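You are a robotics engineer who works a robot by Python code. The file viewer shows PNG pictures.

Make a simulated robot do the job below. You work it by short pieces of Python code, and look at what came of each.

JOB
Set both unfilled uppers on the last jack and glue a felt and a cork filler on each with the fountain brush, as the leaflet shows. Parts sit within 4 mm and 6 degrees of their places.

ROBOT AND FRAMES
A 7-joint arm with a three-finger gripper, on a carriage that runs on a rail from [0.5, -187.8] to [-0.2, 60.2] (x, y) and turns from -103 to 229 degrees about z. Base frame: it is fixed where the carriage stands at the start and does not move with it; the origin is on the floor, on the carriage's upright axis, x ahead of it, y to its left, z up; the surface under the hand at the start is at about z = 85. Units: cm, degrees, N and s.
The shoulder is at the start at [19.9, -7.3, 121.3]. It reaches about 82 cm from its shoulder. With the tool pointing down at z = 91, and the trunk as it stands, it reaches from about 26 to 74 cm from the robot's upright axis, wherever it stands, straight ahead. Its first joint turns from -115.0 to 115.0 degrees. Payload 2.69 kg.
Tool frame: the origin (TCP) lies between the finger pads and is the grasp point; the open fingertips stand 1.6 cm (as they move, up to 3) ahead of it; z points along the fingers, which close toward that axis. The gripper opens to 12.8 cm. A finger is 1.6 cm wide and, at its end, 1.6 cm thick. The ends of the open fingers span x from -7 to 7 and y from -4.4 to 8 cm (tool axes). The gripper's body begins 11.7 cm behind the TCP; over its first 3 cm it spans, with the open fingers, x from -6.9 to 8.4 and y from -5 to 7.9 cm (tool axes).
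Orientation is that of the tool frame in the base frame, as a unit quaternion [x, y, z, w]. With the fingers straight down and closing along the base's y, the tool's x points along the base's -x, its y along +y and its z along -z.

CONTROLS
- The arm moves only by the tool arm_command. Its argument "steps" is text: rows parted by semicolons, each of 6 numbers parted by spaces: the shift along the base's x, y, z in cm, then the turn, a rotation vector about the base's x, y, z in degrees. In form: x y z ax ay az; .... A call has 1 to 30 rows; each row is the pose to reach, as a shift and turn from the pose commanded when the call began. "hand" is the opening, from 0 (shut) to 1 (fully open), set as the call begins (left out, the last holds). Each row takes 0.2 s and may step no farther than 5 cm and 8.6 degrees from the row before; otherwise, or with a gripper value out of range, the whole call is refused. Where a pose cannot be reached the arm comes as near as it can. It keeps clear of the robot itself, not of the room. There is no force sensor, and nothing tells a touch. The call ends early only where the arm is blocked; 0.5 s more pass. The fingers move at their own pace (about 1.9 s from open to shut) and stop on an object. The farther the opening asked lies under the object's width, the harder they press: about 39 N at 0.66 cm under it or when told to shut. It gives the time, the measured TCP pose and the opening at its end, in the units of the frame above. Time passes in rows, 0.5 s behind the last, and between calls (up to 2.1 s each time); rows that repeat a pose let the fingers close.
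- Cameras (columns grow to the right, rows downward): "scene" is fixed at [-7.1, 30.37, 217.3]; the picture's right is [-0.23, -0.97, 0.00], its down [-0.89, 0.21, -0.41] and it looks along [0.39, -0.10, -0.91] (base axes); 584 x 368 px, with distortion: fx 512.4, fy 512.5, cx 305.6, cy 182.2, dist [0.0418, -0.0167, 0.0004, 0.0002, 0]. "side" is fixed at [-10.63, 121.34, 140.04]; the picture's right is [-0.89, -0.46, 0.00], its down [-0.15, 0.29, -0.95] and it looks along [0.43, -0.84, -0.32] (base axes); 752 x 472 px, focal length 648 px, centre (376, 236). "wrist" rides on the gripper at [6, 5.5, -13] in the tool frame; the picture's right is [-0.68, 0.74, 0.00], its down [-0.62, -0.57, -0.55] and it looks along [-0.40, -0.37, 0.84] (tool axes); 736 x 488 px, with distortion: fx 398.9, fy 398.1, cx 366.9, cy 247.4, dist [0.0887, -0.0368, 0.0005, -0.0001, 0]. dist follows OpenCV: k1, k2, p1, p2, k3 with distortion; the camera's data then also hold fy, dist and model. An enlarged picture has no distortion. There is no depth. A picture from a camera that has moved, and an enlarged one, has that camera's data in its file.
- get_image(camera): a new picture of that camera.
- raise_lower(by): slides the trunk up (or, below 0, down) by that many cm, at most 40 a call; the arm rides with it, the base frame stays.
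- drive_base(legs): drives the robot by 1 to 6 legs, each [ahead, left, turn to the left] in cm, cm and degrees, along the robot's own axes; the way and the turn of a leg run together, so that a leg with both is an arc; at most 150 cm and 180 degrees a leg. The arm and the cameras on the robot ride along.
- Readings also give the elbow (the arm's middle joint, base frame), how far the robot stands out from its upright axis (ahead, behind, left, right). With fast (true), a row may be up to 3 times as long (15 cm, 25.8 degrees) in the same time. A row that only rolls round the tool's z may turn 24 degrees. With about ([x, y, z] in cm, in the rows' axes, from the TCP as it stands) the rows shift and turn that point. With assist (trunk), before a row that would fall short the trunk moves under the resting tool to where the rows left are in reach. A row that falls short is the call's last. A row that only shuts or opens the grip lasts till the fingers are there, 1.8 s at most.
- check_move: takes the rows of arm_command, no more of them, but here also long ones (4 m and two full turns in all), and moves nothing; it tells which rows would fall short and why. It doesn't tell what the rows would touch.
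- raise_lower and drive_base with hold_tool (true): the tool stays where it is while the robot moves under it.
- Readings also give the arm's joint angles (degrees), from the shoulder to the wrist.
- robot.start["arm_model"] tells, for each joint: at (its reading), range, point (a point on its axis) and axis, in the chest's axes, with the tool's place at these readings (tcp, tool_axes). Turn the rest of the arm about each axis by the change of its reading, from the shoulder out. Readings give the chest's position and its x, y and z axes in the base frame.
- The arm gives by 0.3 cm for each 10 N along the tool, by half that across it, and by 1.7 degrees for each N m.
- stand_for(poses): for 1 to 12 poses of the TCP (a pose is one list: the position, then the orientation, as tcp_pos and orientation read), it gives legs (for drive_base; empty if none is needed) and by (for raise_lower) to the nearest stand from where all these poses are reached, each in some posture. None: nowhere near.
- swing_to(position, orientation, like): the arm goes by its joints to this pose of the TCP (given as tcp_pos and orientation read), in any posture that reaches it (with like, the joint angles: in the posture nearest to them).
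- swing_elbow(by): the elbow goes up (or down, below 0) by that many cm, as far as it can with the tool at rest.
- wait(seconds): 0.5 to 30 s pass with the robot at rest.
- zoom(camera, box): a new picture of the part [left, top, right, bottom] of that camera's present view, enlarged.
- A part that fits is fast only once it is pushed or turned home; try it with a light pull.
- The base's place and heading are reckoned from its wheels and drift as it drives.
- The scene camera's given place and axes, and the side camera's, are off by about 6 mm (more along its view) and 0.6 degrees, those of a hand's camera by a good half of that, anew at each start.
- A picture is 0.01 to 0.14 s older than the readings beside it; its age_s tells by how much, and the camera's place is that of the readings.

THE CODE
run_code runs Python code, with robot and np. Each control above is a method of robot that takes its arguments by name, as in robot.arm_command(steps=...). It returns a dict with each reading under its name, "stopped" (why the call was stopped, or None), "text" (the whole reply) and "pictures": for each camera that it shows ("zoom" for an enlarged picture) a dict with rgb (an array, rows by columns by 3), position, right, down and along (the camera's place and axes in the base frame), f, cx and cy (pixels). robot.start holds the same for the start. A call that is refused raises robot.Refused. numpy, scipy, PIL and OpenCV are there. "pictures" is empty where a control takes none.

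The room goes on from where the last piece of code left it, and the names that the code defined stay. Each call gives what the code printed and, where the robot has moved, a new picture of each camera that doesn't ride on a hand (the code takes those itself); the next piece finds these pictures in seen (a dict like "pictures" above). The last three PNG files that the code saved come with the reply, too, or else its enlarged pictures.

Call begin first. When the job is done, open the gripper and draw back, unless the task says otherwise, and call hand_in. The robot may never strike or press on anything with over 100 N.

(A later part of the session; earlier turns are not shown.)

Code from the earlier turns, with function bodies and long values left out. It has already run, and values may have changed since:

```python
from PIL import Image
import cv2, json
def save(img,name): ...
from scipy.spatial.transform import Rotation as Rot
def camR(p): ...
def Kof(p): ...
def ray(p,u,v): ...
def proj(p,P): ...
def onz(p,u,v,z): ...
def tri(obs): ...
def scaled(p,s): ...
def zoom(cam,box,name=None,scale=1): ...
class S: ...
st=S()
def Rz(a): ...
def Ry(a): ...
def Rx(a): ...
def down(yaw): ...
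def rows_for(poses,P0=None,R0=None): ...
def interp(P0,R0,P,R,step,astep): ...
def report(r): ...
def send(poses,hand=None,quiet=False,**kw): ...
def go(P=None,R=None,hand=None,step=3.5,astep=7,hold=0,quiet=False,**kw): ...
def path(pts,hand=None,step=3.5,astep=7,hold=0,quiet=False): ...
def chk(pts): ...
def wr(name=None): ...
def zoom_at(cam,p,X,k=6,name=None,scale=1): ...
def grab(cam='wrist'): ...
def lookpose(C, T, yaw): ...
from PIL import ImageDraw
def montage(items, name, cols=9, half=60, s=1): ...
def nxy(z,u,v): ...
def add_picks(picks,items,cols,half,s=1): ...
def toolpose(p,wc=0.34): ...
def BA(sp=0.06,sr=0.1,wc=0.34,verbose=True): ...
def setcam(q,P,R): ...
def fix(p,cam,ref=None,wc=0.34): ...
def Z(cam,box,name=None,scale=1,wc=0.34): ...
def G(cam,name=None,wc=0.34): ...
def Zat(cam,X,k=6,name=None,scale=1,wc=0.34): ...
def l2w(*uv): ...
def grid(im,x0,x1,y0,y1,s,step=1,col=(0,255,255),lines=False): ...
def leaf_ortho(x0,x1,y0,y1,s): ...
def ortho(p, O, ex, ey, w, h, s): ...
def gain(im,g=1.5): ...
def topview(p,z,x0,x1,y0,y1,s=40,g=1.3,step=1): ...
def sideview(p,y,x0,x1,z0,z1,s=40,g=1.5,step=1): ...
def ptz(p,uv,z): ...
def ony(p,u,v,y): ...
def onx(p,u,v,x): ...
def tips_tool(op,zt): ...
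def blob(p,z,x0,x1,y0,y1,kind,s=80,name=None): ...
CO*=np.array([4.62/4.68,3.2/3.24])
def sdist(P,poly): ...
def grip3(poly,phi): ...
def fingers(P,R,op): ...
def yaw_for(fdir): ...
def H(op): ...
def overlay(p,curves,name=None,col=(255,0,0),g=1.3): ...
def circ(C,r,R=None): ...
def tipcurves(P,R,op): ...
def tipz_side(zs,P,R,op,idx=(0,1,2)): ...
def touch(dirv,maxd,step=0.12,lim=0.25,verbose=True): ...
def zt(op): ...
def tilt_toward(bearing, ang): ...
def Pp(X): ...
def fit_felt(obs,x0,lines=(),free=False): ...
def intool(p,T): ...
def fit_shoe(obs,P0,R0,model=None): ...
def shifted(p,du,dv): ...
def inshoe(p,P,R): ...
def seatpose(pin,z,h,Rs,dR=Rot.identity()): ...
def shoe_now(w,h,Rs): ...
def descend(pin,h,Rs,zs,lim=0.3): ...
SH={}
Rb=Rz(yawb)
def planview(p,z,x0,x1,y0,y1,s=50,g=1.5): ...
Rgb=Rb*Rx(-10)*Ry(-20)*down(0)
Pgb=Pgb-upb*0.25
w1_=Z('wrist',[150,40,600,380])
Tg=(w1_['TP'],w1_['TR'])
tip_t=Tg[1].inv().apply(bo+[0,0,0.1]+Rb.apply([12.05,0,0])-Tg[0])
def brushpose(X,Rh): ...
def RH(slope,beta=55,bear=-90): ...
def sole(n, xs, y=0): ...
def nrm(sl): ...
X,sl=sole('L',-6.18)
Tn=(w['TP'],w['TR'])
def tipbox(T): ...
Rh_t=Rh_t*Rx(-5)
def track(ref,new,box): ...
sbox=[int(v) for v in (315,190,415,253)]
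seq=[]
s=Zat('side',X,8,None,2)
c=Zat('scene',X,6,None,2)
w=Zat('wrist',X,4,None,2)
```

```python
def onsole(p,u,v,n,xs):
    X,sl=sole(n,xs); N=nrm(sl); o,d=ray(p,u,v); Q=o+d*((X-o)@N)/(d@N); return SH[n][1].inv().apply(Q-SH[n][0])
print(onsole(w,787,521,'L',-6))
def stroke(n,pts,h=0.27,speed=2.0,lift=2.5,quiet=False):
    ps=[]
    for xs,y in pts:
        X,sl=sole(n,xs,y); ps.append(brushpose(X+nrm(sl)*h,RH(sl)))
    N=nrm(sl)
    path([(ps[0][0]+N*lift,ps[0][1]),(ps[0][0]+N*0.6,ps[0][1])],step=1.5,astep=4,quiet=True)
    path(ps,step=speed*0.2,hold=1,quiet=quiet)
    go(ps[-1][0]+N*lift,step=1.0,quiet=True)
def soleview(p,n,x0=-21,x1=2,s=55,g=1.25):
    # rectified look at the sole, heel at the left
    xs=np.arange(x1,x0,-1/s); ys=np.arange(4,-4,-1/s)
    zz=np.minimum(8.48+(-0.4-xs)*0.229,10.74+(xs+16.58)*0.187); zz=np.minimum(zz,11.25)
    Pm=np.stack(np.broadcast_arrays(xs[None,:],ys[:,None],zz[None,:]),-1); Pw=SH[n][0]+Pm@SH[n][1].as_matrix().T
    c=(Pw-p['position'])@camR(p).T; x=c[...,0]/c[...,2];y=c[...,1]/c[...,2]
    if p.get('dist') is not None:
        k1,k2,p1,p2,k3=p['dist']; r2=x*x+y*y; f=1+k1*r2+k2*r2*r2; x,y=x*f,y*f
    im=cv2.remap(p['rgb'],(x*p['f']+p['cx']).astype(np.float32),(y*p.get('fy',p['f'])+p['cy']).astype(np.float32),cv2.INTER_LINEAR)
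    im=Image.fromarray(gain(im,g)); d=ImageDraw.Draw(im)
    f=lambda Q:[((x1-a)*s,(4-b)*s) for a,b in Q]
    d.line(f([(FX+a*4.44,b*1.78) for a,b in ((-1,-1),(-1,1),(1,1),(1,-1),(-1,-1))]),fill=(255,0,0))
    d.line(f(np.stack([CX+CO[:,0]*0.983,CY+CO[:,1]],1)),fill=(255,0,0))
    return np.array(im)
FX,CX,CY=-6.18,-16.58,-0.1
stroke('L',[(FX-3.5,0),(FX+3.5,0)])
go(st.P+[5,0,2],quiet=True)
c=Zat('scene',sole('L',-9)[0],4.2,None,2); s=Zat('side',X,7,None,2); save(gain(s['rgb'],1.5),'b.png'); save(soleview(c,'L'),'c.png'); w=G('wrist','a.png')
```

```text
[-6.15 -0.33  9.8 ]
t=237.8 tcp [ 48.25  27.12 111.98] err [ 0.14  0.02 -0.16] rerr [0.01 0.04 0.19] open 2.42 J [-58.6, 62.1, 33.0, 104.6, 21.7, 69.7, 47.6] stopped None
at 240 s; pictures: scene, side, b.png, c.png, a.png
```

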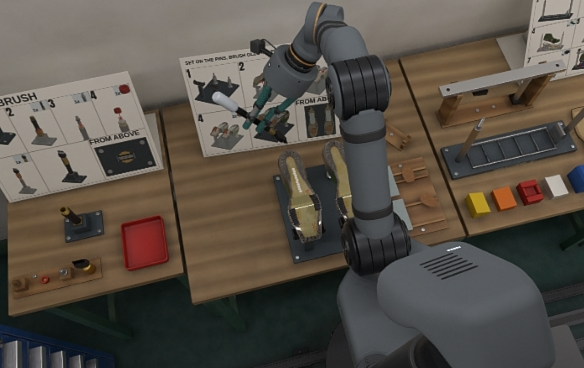

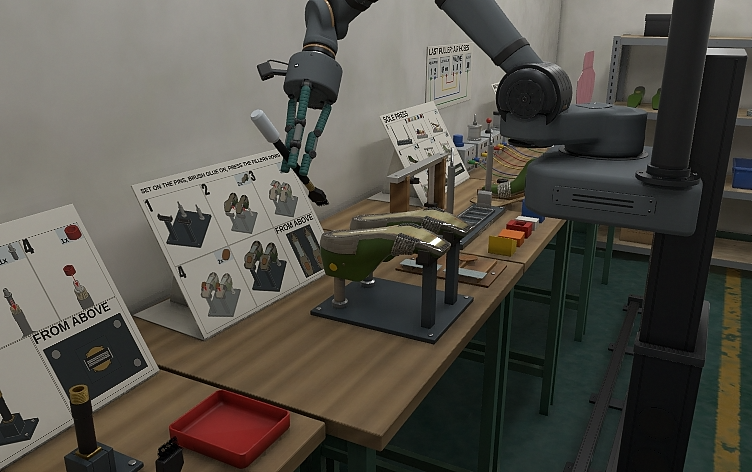

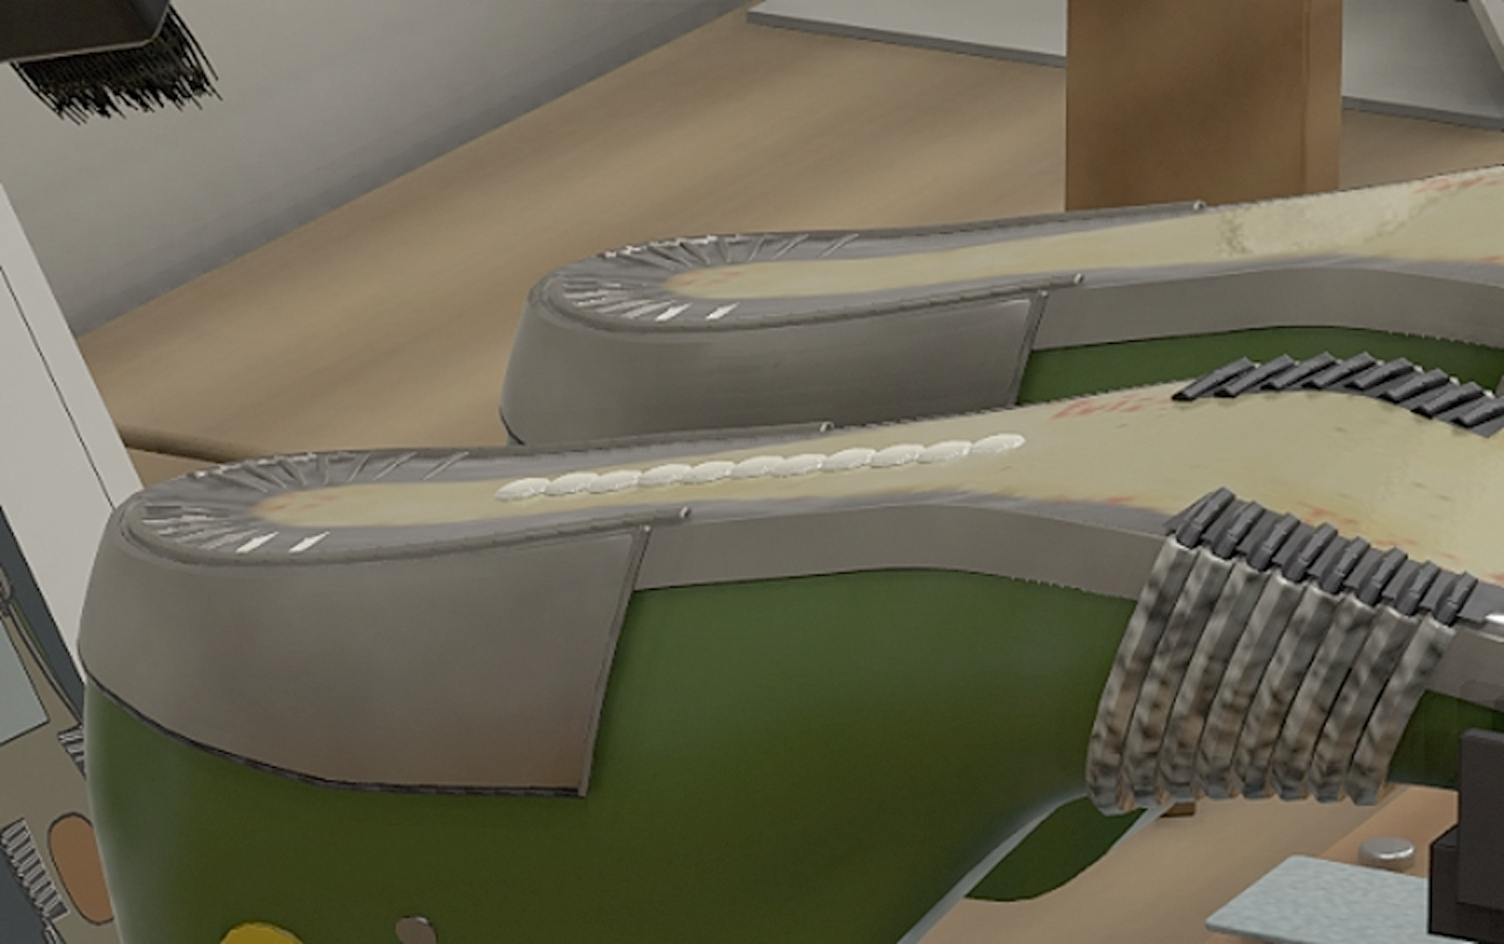

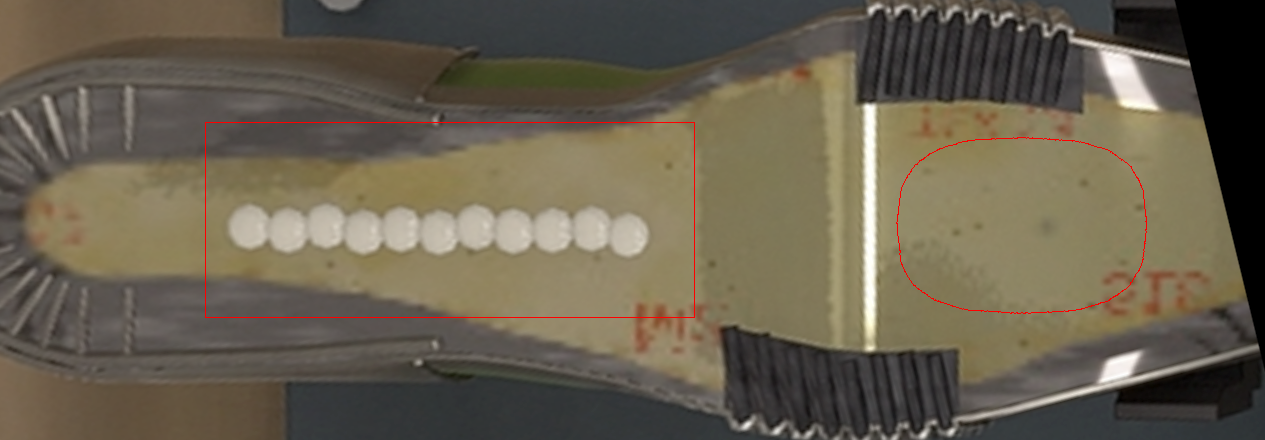

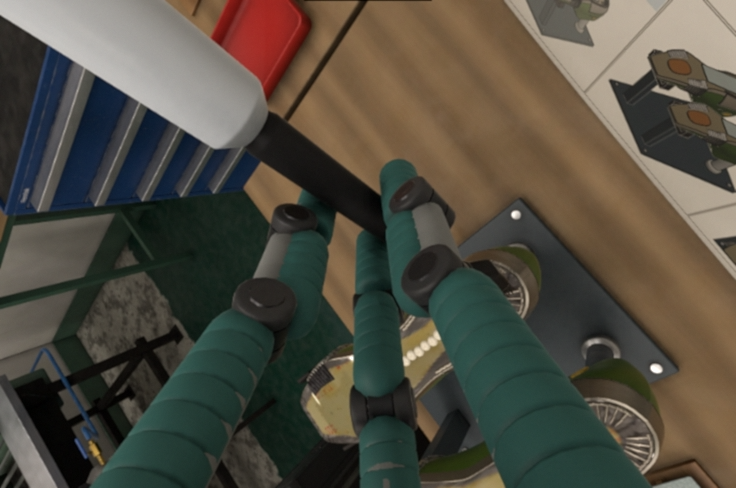

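```python
DY=0.22
r=chk([brushpose(sole('L',CX+1.3)[0]+[0,0,3],RH(-10.6)),brushpose(sole('L',CX-1.3)[0],RH(-10.6))]); assert 'every row' in r['text']
go(*brushpose(sole('L',-10)[0]+[0,0,4],RH(0)),step=2,astep=4)
stroke('L',[(CX+1.4,CY+DY),(CX-1.4,CY+DY)])
s=Zat('side',sole('L',CX)[0],6,None,2); save(gain(s['rgb'],1.5),'b.png'); w=G('wrist','a.png')
```

```text
every row is in reach
t=241.9 tcp [ 38.54  27.08 117.47] err [ 0.2   0.07 -0.18] rerr [-0.33  0.04 -0.12] open 2.42 J [-68.8, 76.8, 6.3, 132.4, 30.3, 60.7, 35.8] stopped None
t=246.3 tcp [ 28.86  26.94 113.34] err [ 0.48 -0.1  -0.05] rerr [-0.16 -0.18  0.11] open 2.42 J [-103.7, 115.3, 8.9, 147.9, 59.1, 46.0, 2.7] stopped None
at 247 s; pictures: scene, side, b.png, a.png
```

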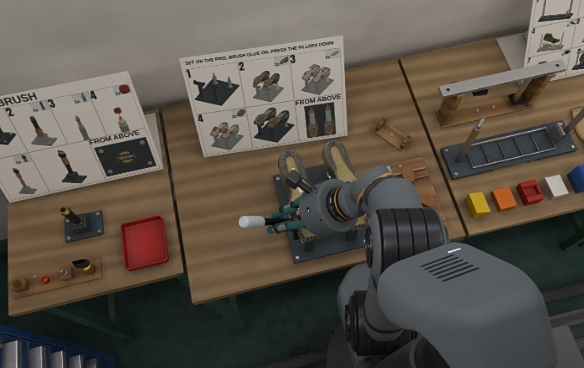

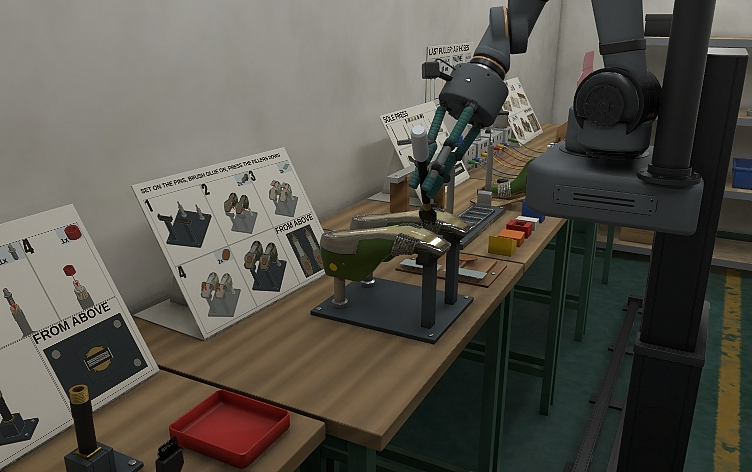

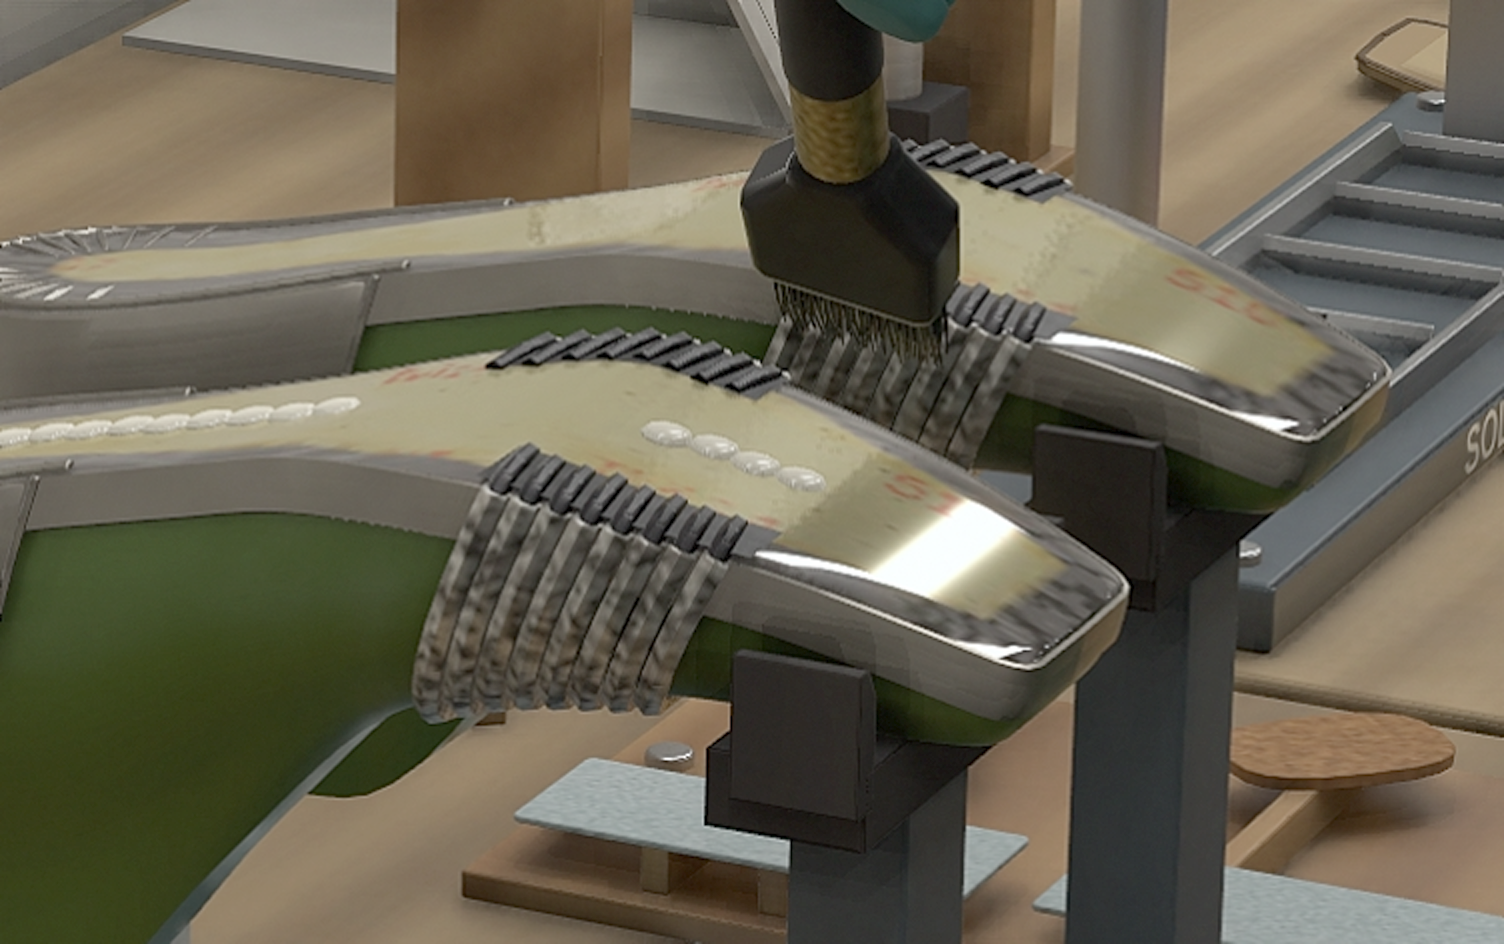

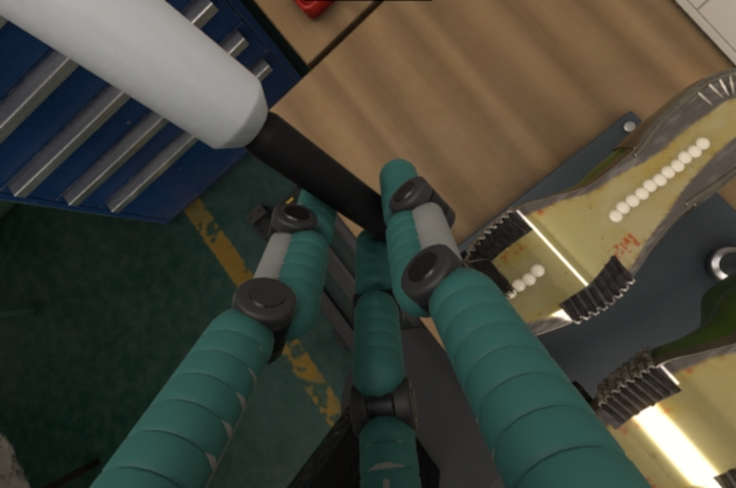

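```python
r=chk([brushpose(sole('L',CX+1.4)[0]+[0,0,3.5],RH(-8)),brushpose(sole('R',CX+1.4)[0]+[0,0,3.5],RH(-10.6)),brushpose(sole('R',CX-1.4)[0],RH(-10.6))]); assert 'every row' in r['text']
path([brushpose(sole('L',CX+1.4)[0]+[0,0,3.5],RH(-8)),brushpose(sole('R',CX+1.4)[0]+[0,0,3.5],RH(-10.6))],step=1.5,astep=4)
stroke('R',[(CX+1.4,CY+DY),(CX-1.4,CY+DY)])
go(*brushpose(sole('R',-12)[0]+[0,0,4],RH(0)),step=2,astep=4)
stroke('R',[(FX-3.5,DY),(FX+3.5,DY)])
s=Z('side',[315,200,475,300],None,2); save(gain(s['rgb'],1.5),'b.png'); w=G('wrist','a.png')
```

```text
every row is in reach
t=250.0 tcp [ 31.58  15.27 117.13] err [ 0.3   0.07 -0.03] rerr [ 0.2   0.03 -0.04] open 2.42 J [-90.2, 131.0, 9.6, 132.7, 23.0, 70.5, 0.4] stopped None
t=253.2 tcp [ 28.73  15.25 113.34] err [ 0.3  -0.05 -0.05] rerr [-0.39 -0.41  0.  ] open 2.42 J [-90.7, 135.8, 12.7, 141.6, 29.3, 61.3, -9.1] stopped None
t=255.8 tcp [ 36.57  15.33 118.51] err [ 0.18  0.1  -0.04] rerr [ 0.02 -0.17 -0.01] open 2.42 J [-76.3, 109.1, 13.3, 119.9, 11.9, 79.7, 18.1] stopped None
t=262.0 tcp [ 48.24  15.58 112.1 ] err [ 0.09  0.01 -0.02] rerr [-0.06 -0.15  0.04] open 2.42 J [-61.1, 81.8, 38.4, 93.8, 7.6, 84.0, 35.4] stopped None
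at 263 s; pictures: scene, side, b.png, a.png
```

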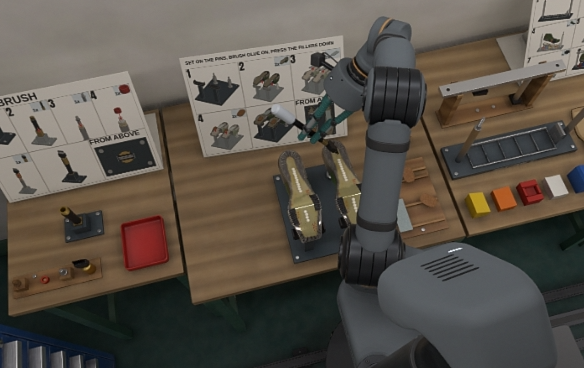

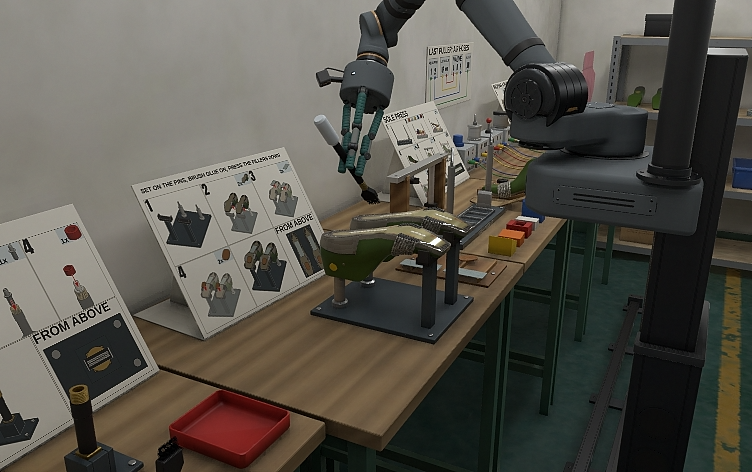

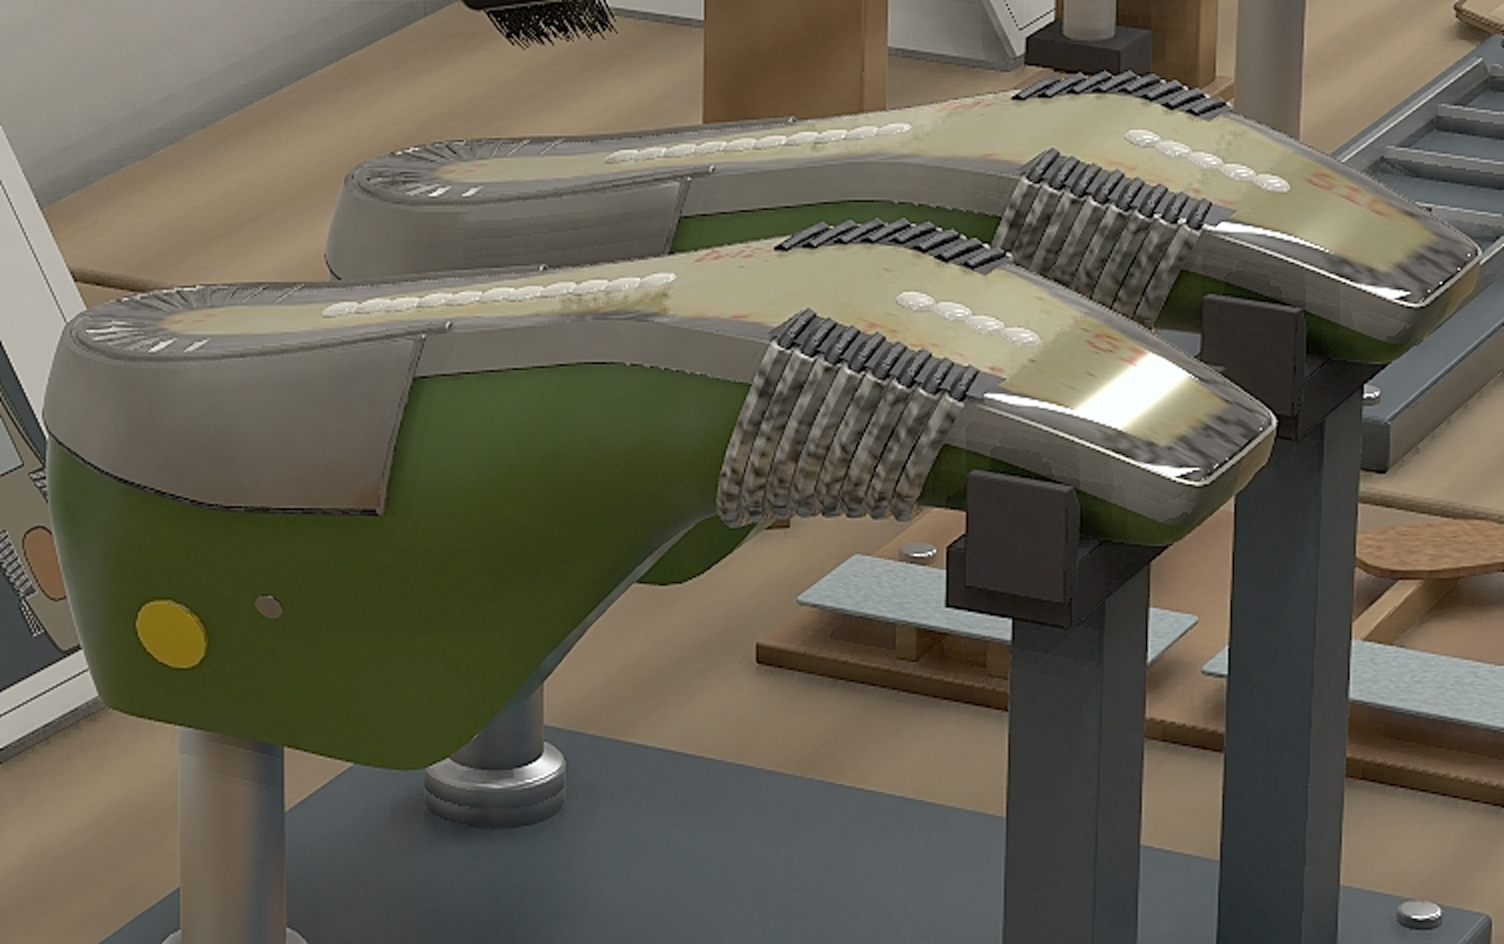

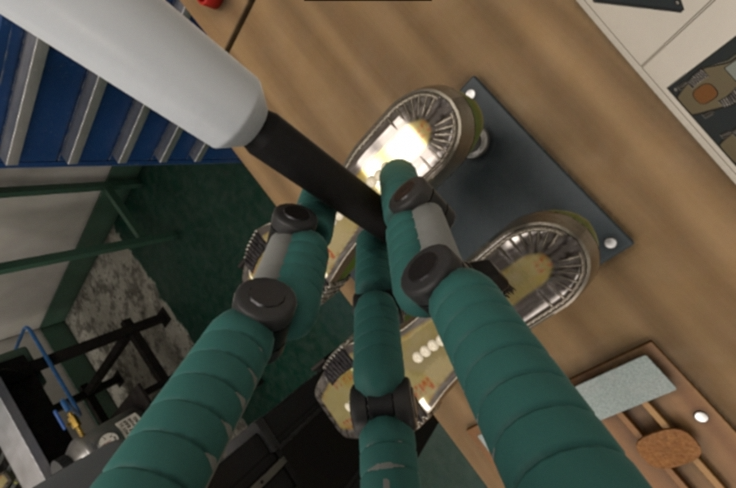

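```python
def stroke(n,pts,h=0.27,speed=2.0,lift=2.5,quiet=False,slo=None):
    ps=[]
    for xs,y in pts:
        X,sl=sole(n,xs,y); ps.append(brushpose(X+nrm(sl)*h,RH(sl if slo is None else slo)))
    N=nrm(sl)
    path([(ps[0][0]+N*lift,ps[0][1]),(ps[0][0]+N*0.6,ps[0][1])],step=1.5,astep=4,quiet=True)
    path(ps,step=speed*0.2,hold=1,quiet=quiet)
    go(ps[-1][0]+N*lift,step=1.0,quiet=True)
go(*brushpose(sole('R',-12)[0]+[0,0,4],RH(0)),step=2,astep=4,quiet=True)
stroke('R',[(CX+1.05,CY+DY+0.8),(CX-1.25,CY+DY+0.8)],lift=1.8)
stroke('R',[(CX+1.05,CY+DY-0.8),(CX-1.25,CY+DY-0.8)],lift=1.8)
path([brushpose(sole('R',CX+1.4)[0]+[0,0,3.5],RH(-6)),brushpose(sole('L',CX+1.4)[0]+[0,0,3.5],RH(-6))],step=1.5,astep=4,quiet=True)
stroke('L',[(CX+1.0,CY+DY+0.8),(CX-1.3,CY+DY+0.8)],lift=1.8,slo=-6,h=0.35)
stroke('L',[(CX+1.0,CY+DY-0.8),(CX-1.3,CY+DY-0.8)],lift=1.8,slo=-6,h=0.35)
go(*brushpose(sole('L',-11)[0]+[0,0,4],RH(5)),step=2,astep=4)
s=Z('side',[315,200,475,300],None,2); save(gain(s['rgb'],1.5),'b.png'); c=Z('scene',[265,140,385,250],None,2); save(gain(c['rgb'],1.3),'c.png')
```

```text
t=268.3 tcp [ 28.74  16.24 113.38] err [ 0.17  0.14 -0.05] rerr [-0.01  0.01 -0.24] open 2.42 J [-83.4, 130.0, 8.5, 145.5, 27.4, 62.5, -9.2] stopped None
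t=272.0 tcp [ 28.87  14.55 113.28] err [ 0.28  0.05 -0.14] rerr [-0.2  -0.4  -0.05] open 2.42 J [-80.8, 131.7, 9.5, 143.9, 23.9, 64.3, -11.5] stopped None
t=278.3 tcp [ 29.59  27.83 113.56] err [ 0.3  -0.01 -0.1 ] rerr [-0.09 -0.23 -0.23] open 2.42 J [-97.5, 107.5, 6.9, 144.8, 48.9, 49.0, 16.3] stopped None
t=282.0 tcp [ 29.48  26.24 113.6 ] err [ 0.18 -0.   -0.06] rerr [-0.08 -0.08 -0.18] open 2.42 J [-97.7, 111.7, 7.5, 143.7, 44.9, 51.4, 15.0] stopped None
t=284.4 tcp [ 38.43  27.04 117.66] err [ 0.17  0.05 -0.23] rerr [ 0.28 -0.03  0.08] open 2.42 J [-82.1, 90.9, 15.0, 117.1, 21.0, 71.2, 41.7] stopped None
at 284 s; pictures: scene, side, b.png, c.png
```

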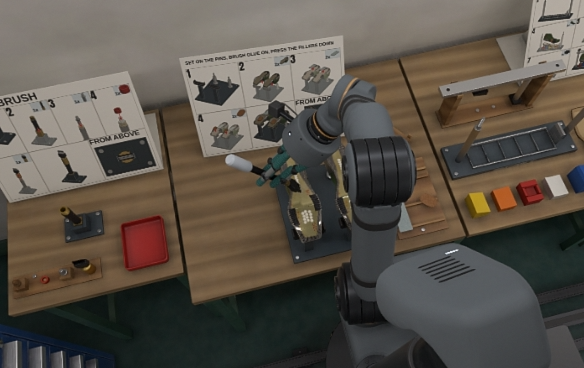

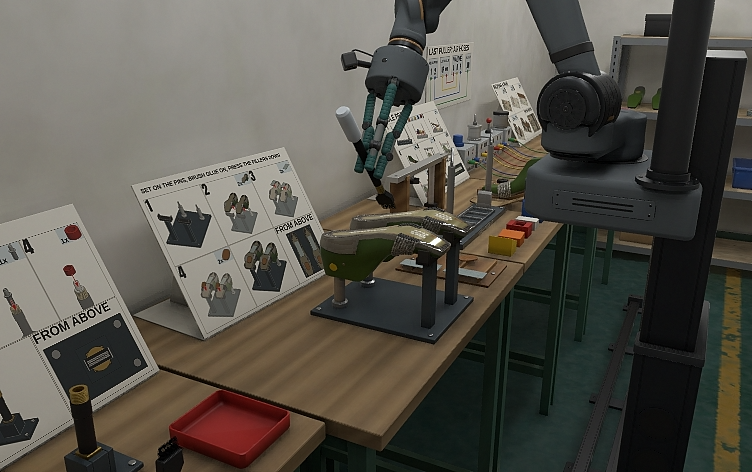

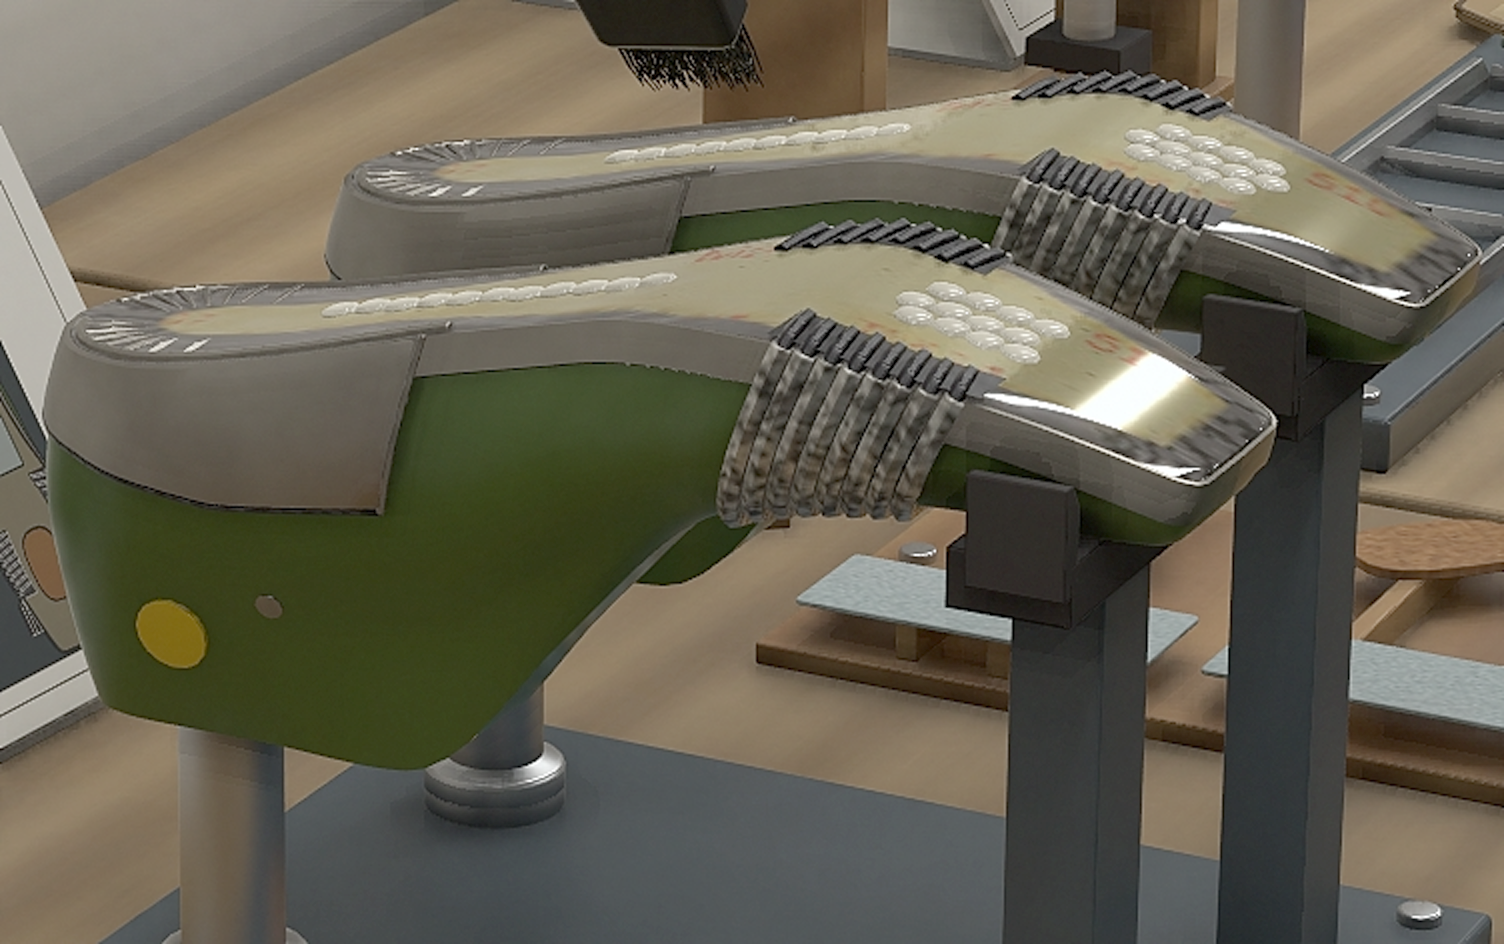

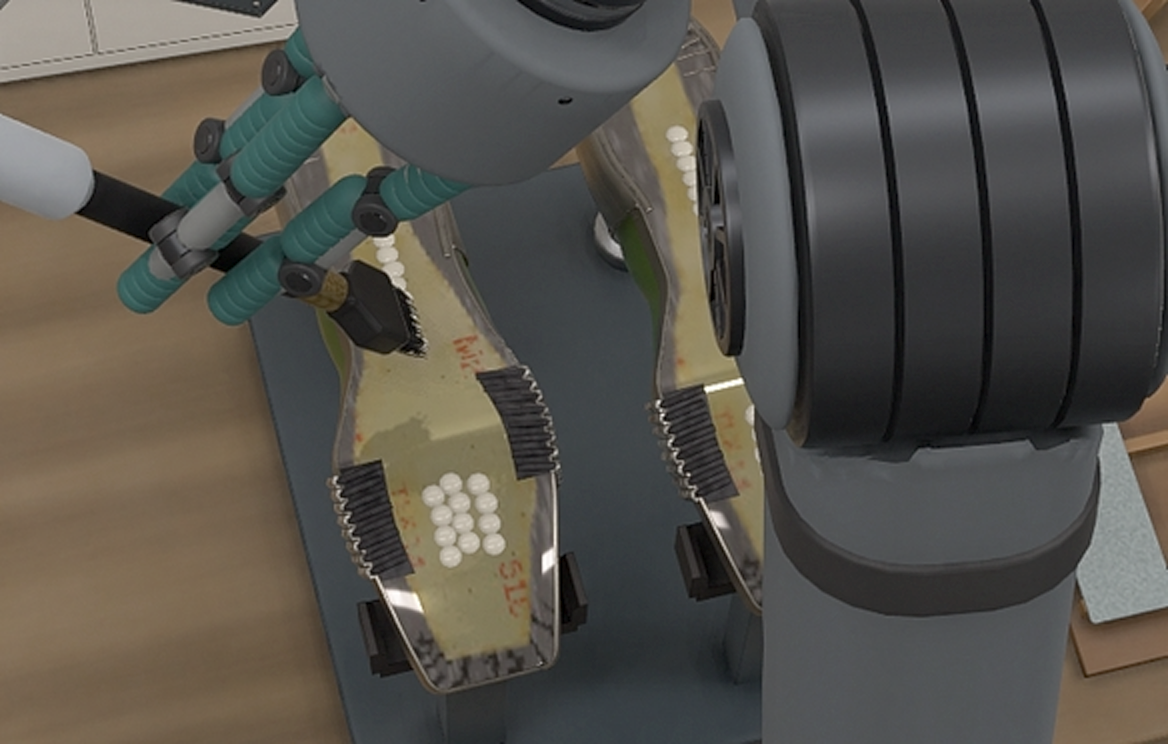

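```python
stroke('L',[(FX-3.5,DY+0.8),(FX+3.5,DY+0.8)],lift=1.8,speed=2.5)
stroke('L',[(FX+3.4,DY-1.0),(FX-3.6,DY-1.0)],lift=1.8,speed=2.5)
path([brushpose(sole('L',FX-3.5)[0]+[0,0,3.5],RH(12.9)),brushpose(sole('R',FX-3.5)[0]+[0,0,3.5],RH(12.9))],step=2,quiet=True)
s=Z('side',[315,200,475,300],None,2); save(gain(s['rgb'],1.5),'b.png'); c=Z('scene',[265,140,385,250],None,2); save(soleview(c,'L'),'c.png')
```

```text
t=289.5 tcp [ 48.28  28.01 112.13] err [ 0.19 -0.11 -0.02] rerr [ 0.09  0.04 -0.08] open 2.42 J [-70.5, 74.4, 37.4, 93.8, 17.3, 76.0, 50.1] stopped None
t=295.2 tcp [ 41.39  26.31 113.76] err [0.38 0.08 0.03] rerr [ 0.08 -0.11 -0.12] open 2.42 J [-79.5, 87.9, 28.6, 107.2, 17.6, 74.0, 44.7] stopped None
at 298 s; pictures: scene, side, b.png, c.png
```

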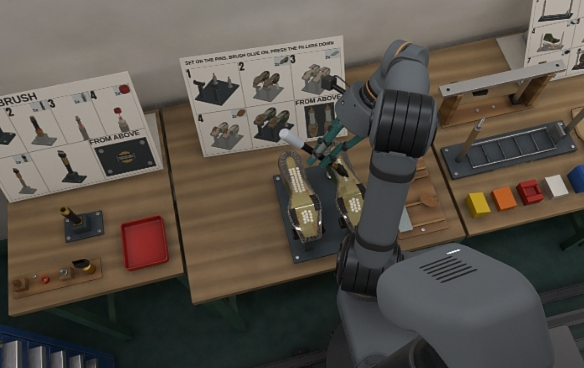

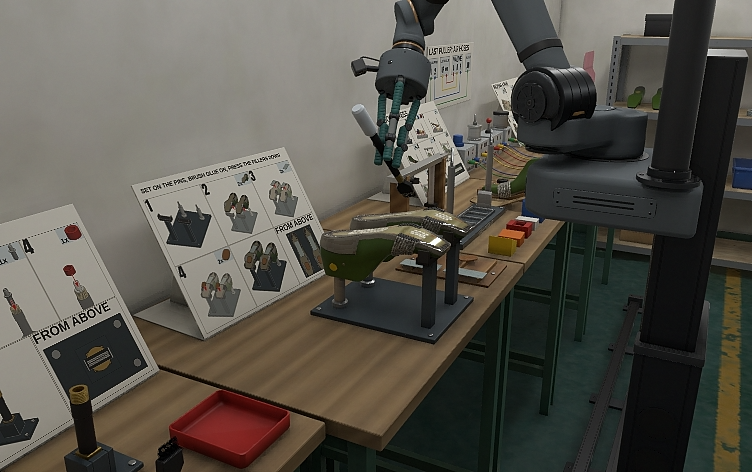

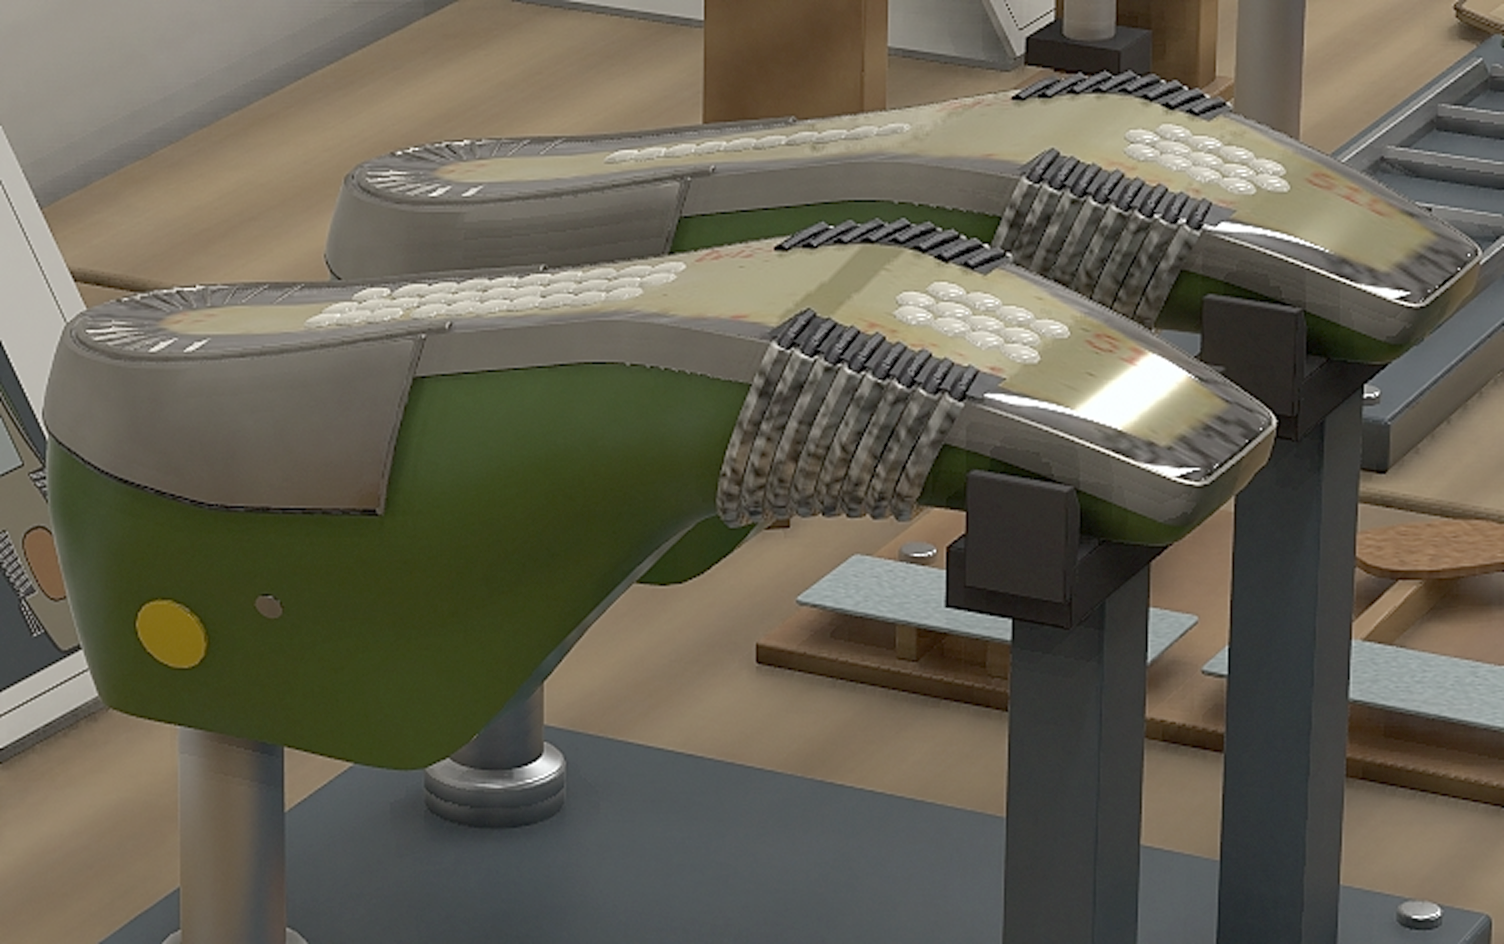

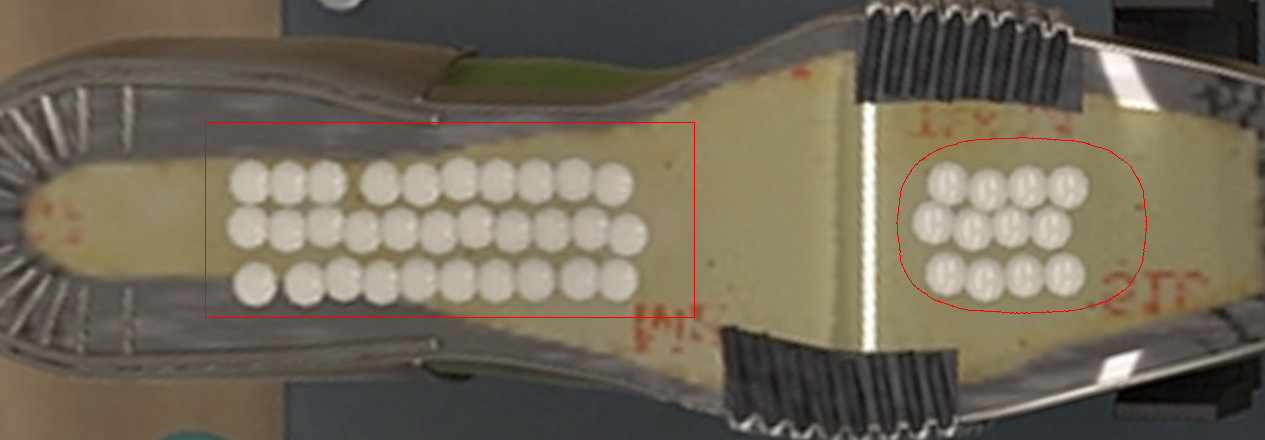

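```python
stroke('R',[(FX-3.65,DY+0.88),(FX+3.4,DY+0.88)],lift=1.8,speed=2.5)
stroke('R',[(FX+3.3,DY-0.88),(FX-3.75,DY-0.88)],lift=1.8,speed=2.5)
go(*brushpose(sole('R',FX)[0]+[0,0,7],RH(12.9)),step=2,quiet=True)
w=Z('wrist',[300,200,640,470],None,2); 
go((46,20,118),Rz(-90)*Ry(-15)*down(0),step=2,astep=5)
s=Z('side',[315,200,475,300],None,2); save(gain(s['rgb'],1.5),'b.png'); c=Z('scene',[265,130,385,250],None,2); save(np.vstack([soleview(c,'R'),soleview(s,'R')]),'c.png')
```

```text
t=302.8 tcp [ 48.42  16.48 111.96] err [ 0.37  0.03 -0.19] rerr [ 0.09  0.04 -0.08] open 2.42 J [-60.4, 79.7, 36.6, 95.3, 8.2, 83.8, 36.7] stopped None
t=308.6 tcp [ 41.13  14.62 113.68] err [ 0.22  0.02 -0.07] rerr [-0.11 -0.09 -0.18] open 2.42 J [-63.2, 89.7, 25.8, 109.9, 5.9, 82.9, 30.2] stopped None
t=313.3 tcp [ 46.35  19.97 118.  ] err [ 0.35 -0.03  0.  ] rerr [-0.11  0.   -0.  ] open 2.42 J [-76.2, 57.9, 25.8, 86.9, -40.2, 86.5, 88.2] stopped None
at 313 s; pictures: scene, side, b.png, c.png
```

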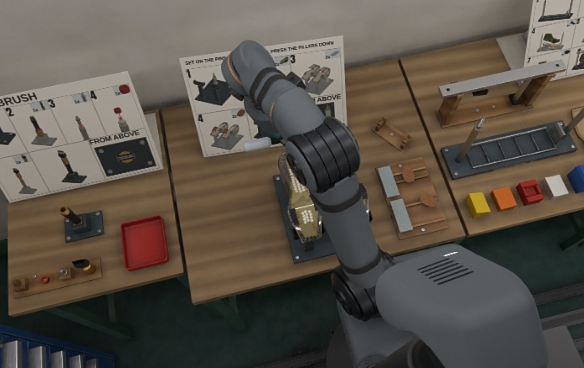

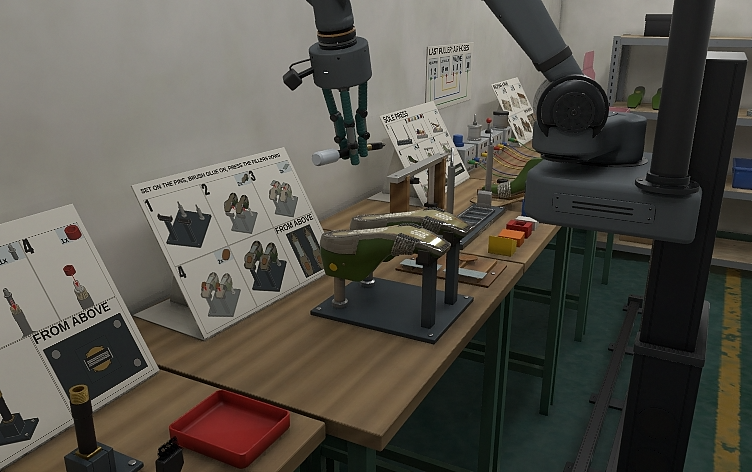

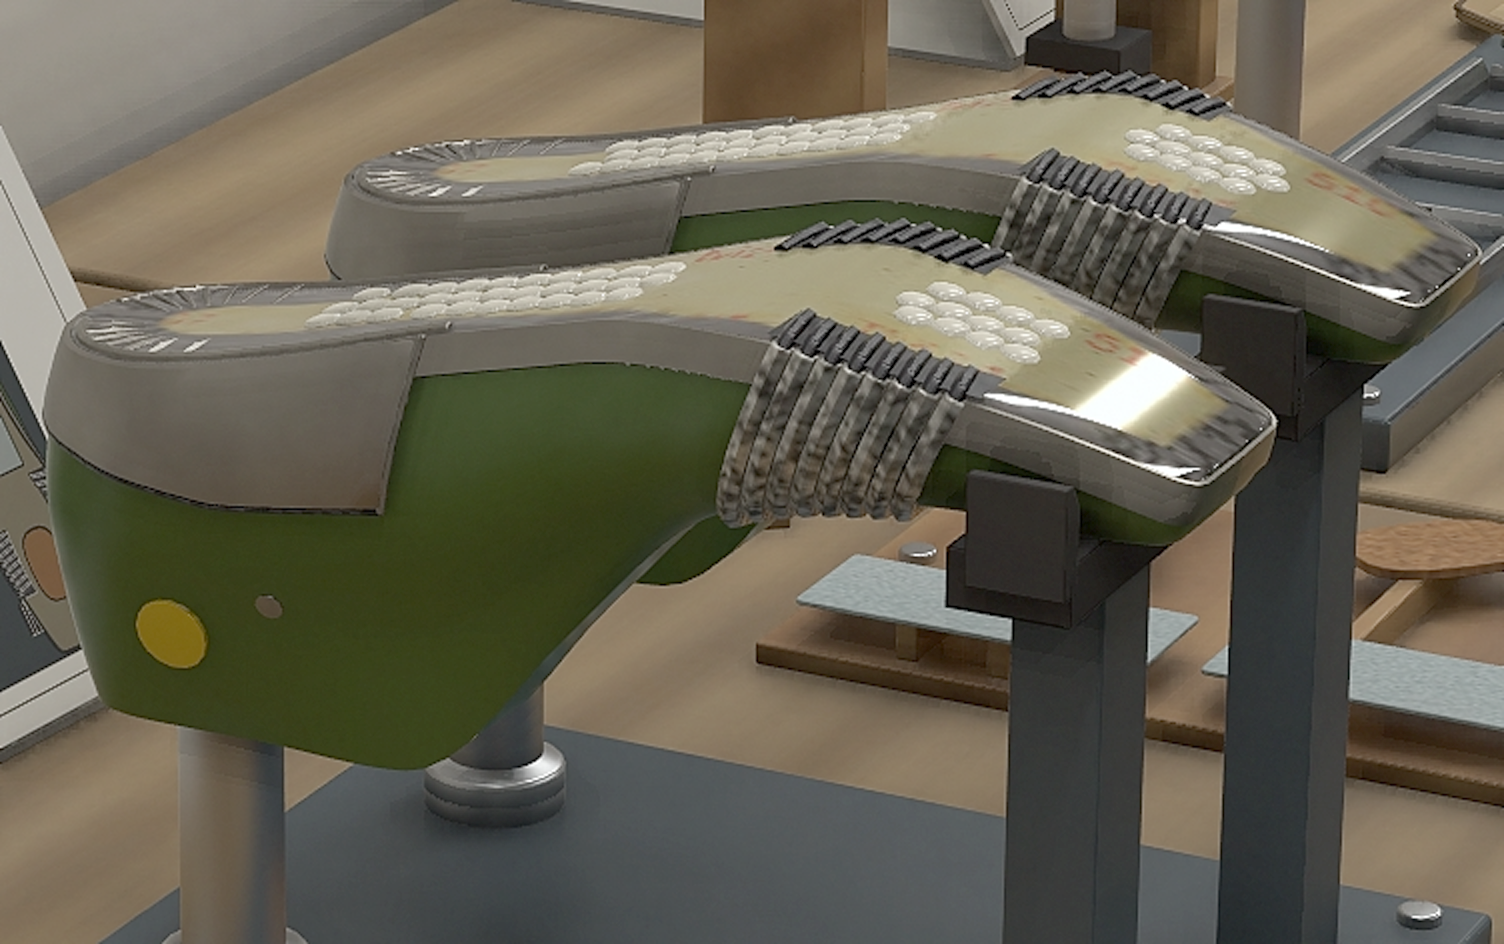

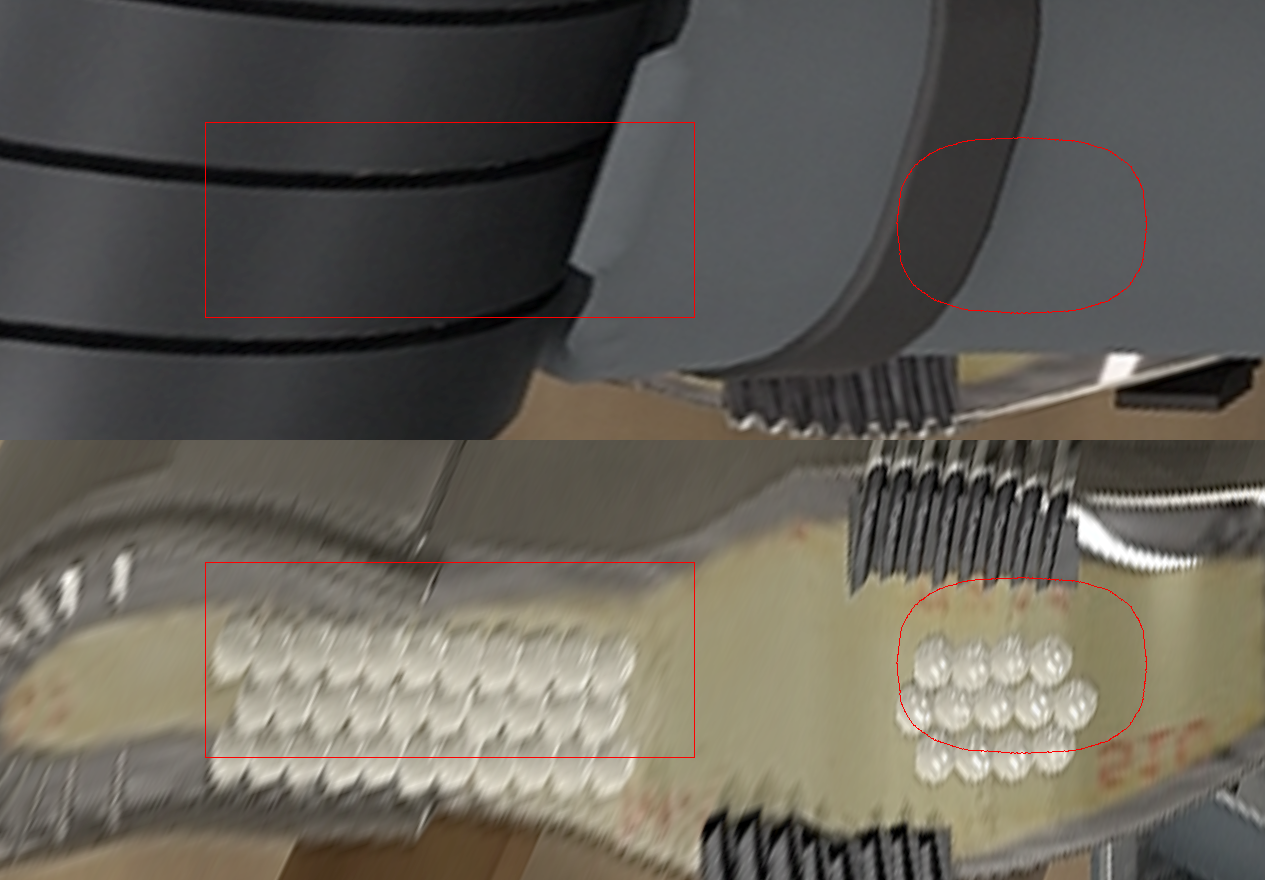

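```python
st.P=st.P+np.array([0.2,0.02,-0.02])
way=[((48,14,117),Rz(-30)*Ry(-15)*down(0)),((53,-4,116),Rb*Ry(-15)*down(0)),((56,-9,104),Rgb),(Pgb+[0,0,4],Rgb)]
r=chk(way+[(Pgb,Rgb)]); assert 'every row' in r['text']
path(way[:3],step=3,astep=6); go(*way[3],step=2); go(Pgb+[0,0,1.5],step=1,hold=1)
w3=Z('wrist',[150,40,600,380]); print(w3['TP']-Tg[0])
save(np.vstack([np.hstack([w1_['rgb'],w3['rgb']])]),'a.png')
```

```text
every row is in reach
t=319.1 tcp [ 56.04  -9.06 104.01] err [ 0.04 -0.06  0.01] rerr [-0.05 -0.18 -0.22] open 2.42 J [-48.4, 86.1, 38.1, 106.7, 33.5, 29.2, -117.5] stopped None
t=320.7 tcp [ 56.88 -11.35  94.03] err [-0.02  0.02 -0.16] rerr [ 0.24  0.06 -0.19] open 2.42 J [-53.0, 92.6, 57.4, 94.4, 46.5, 24.5, -130.9] stopped None
t=321.7 tcp [ 57.01 -11.27  91.53] err [ 0.11  0.1  -0.16] rerr [ 0.17 -0.08 -0.21] open 2.42 J [-54.9, 94.5, 62.2, 90.8, 49.4, 23.6, -133.4] stopped None
[0.03 0.01 1.47]
at 322 s; pictures: scene, side, a.png
```

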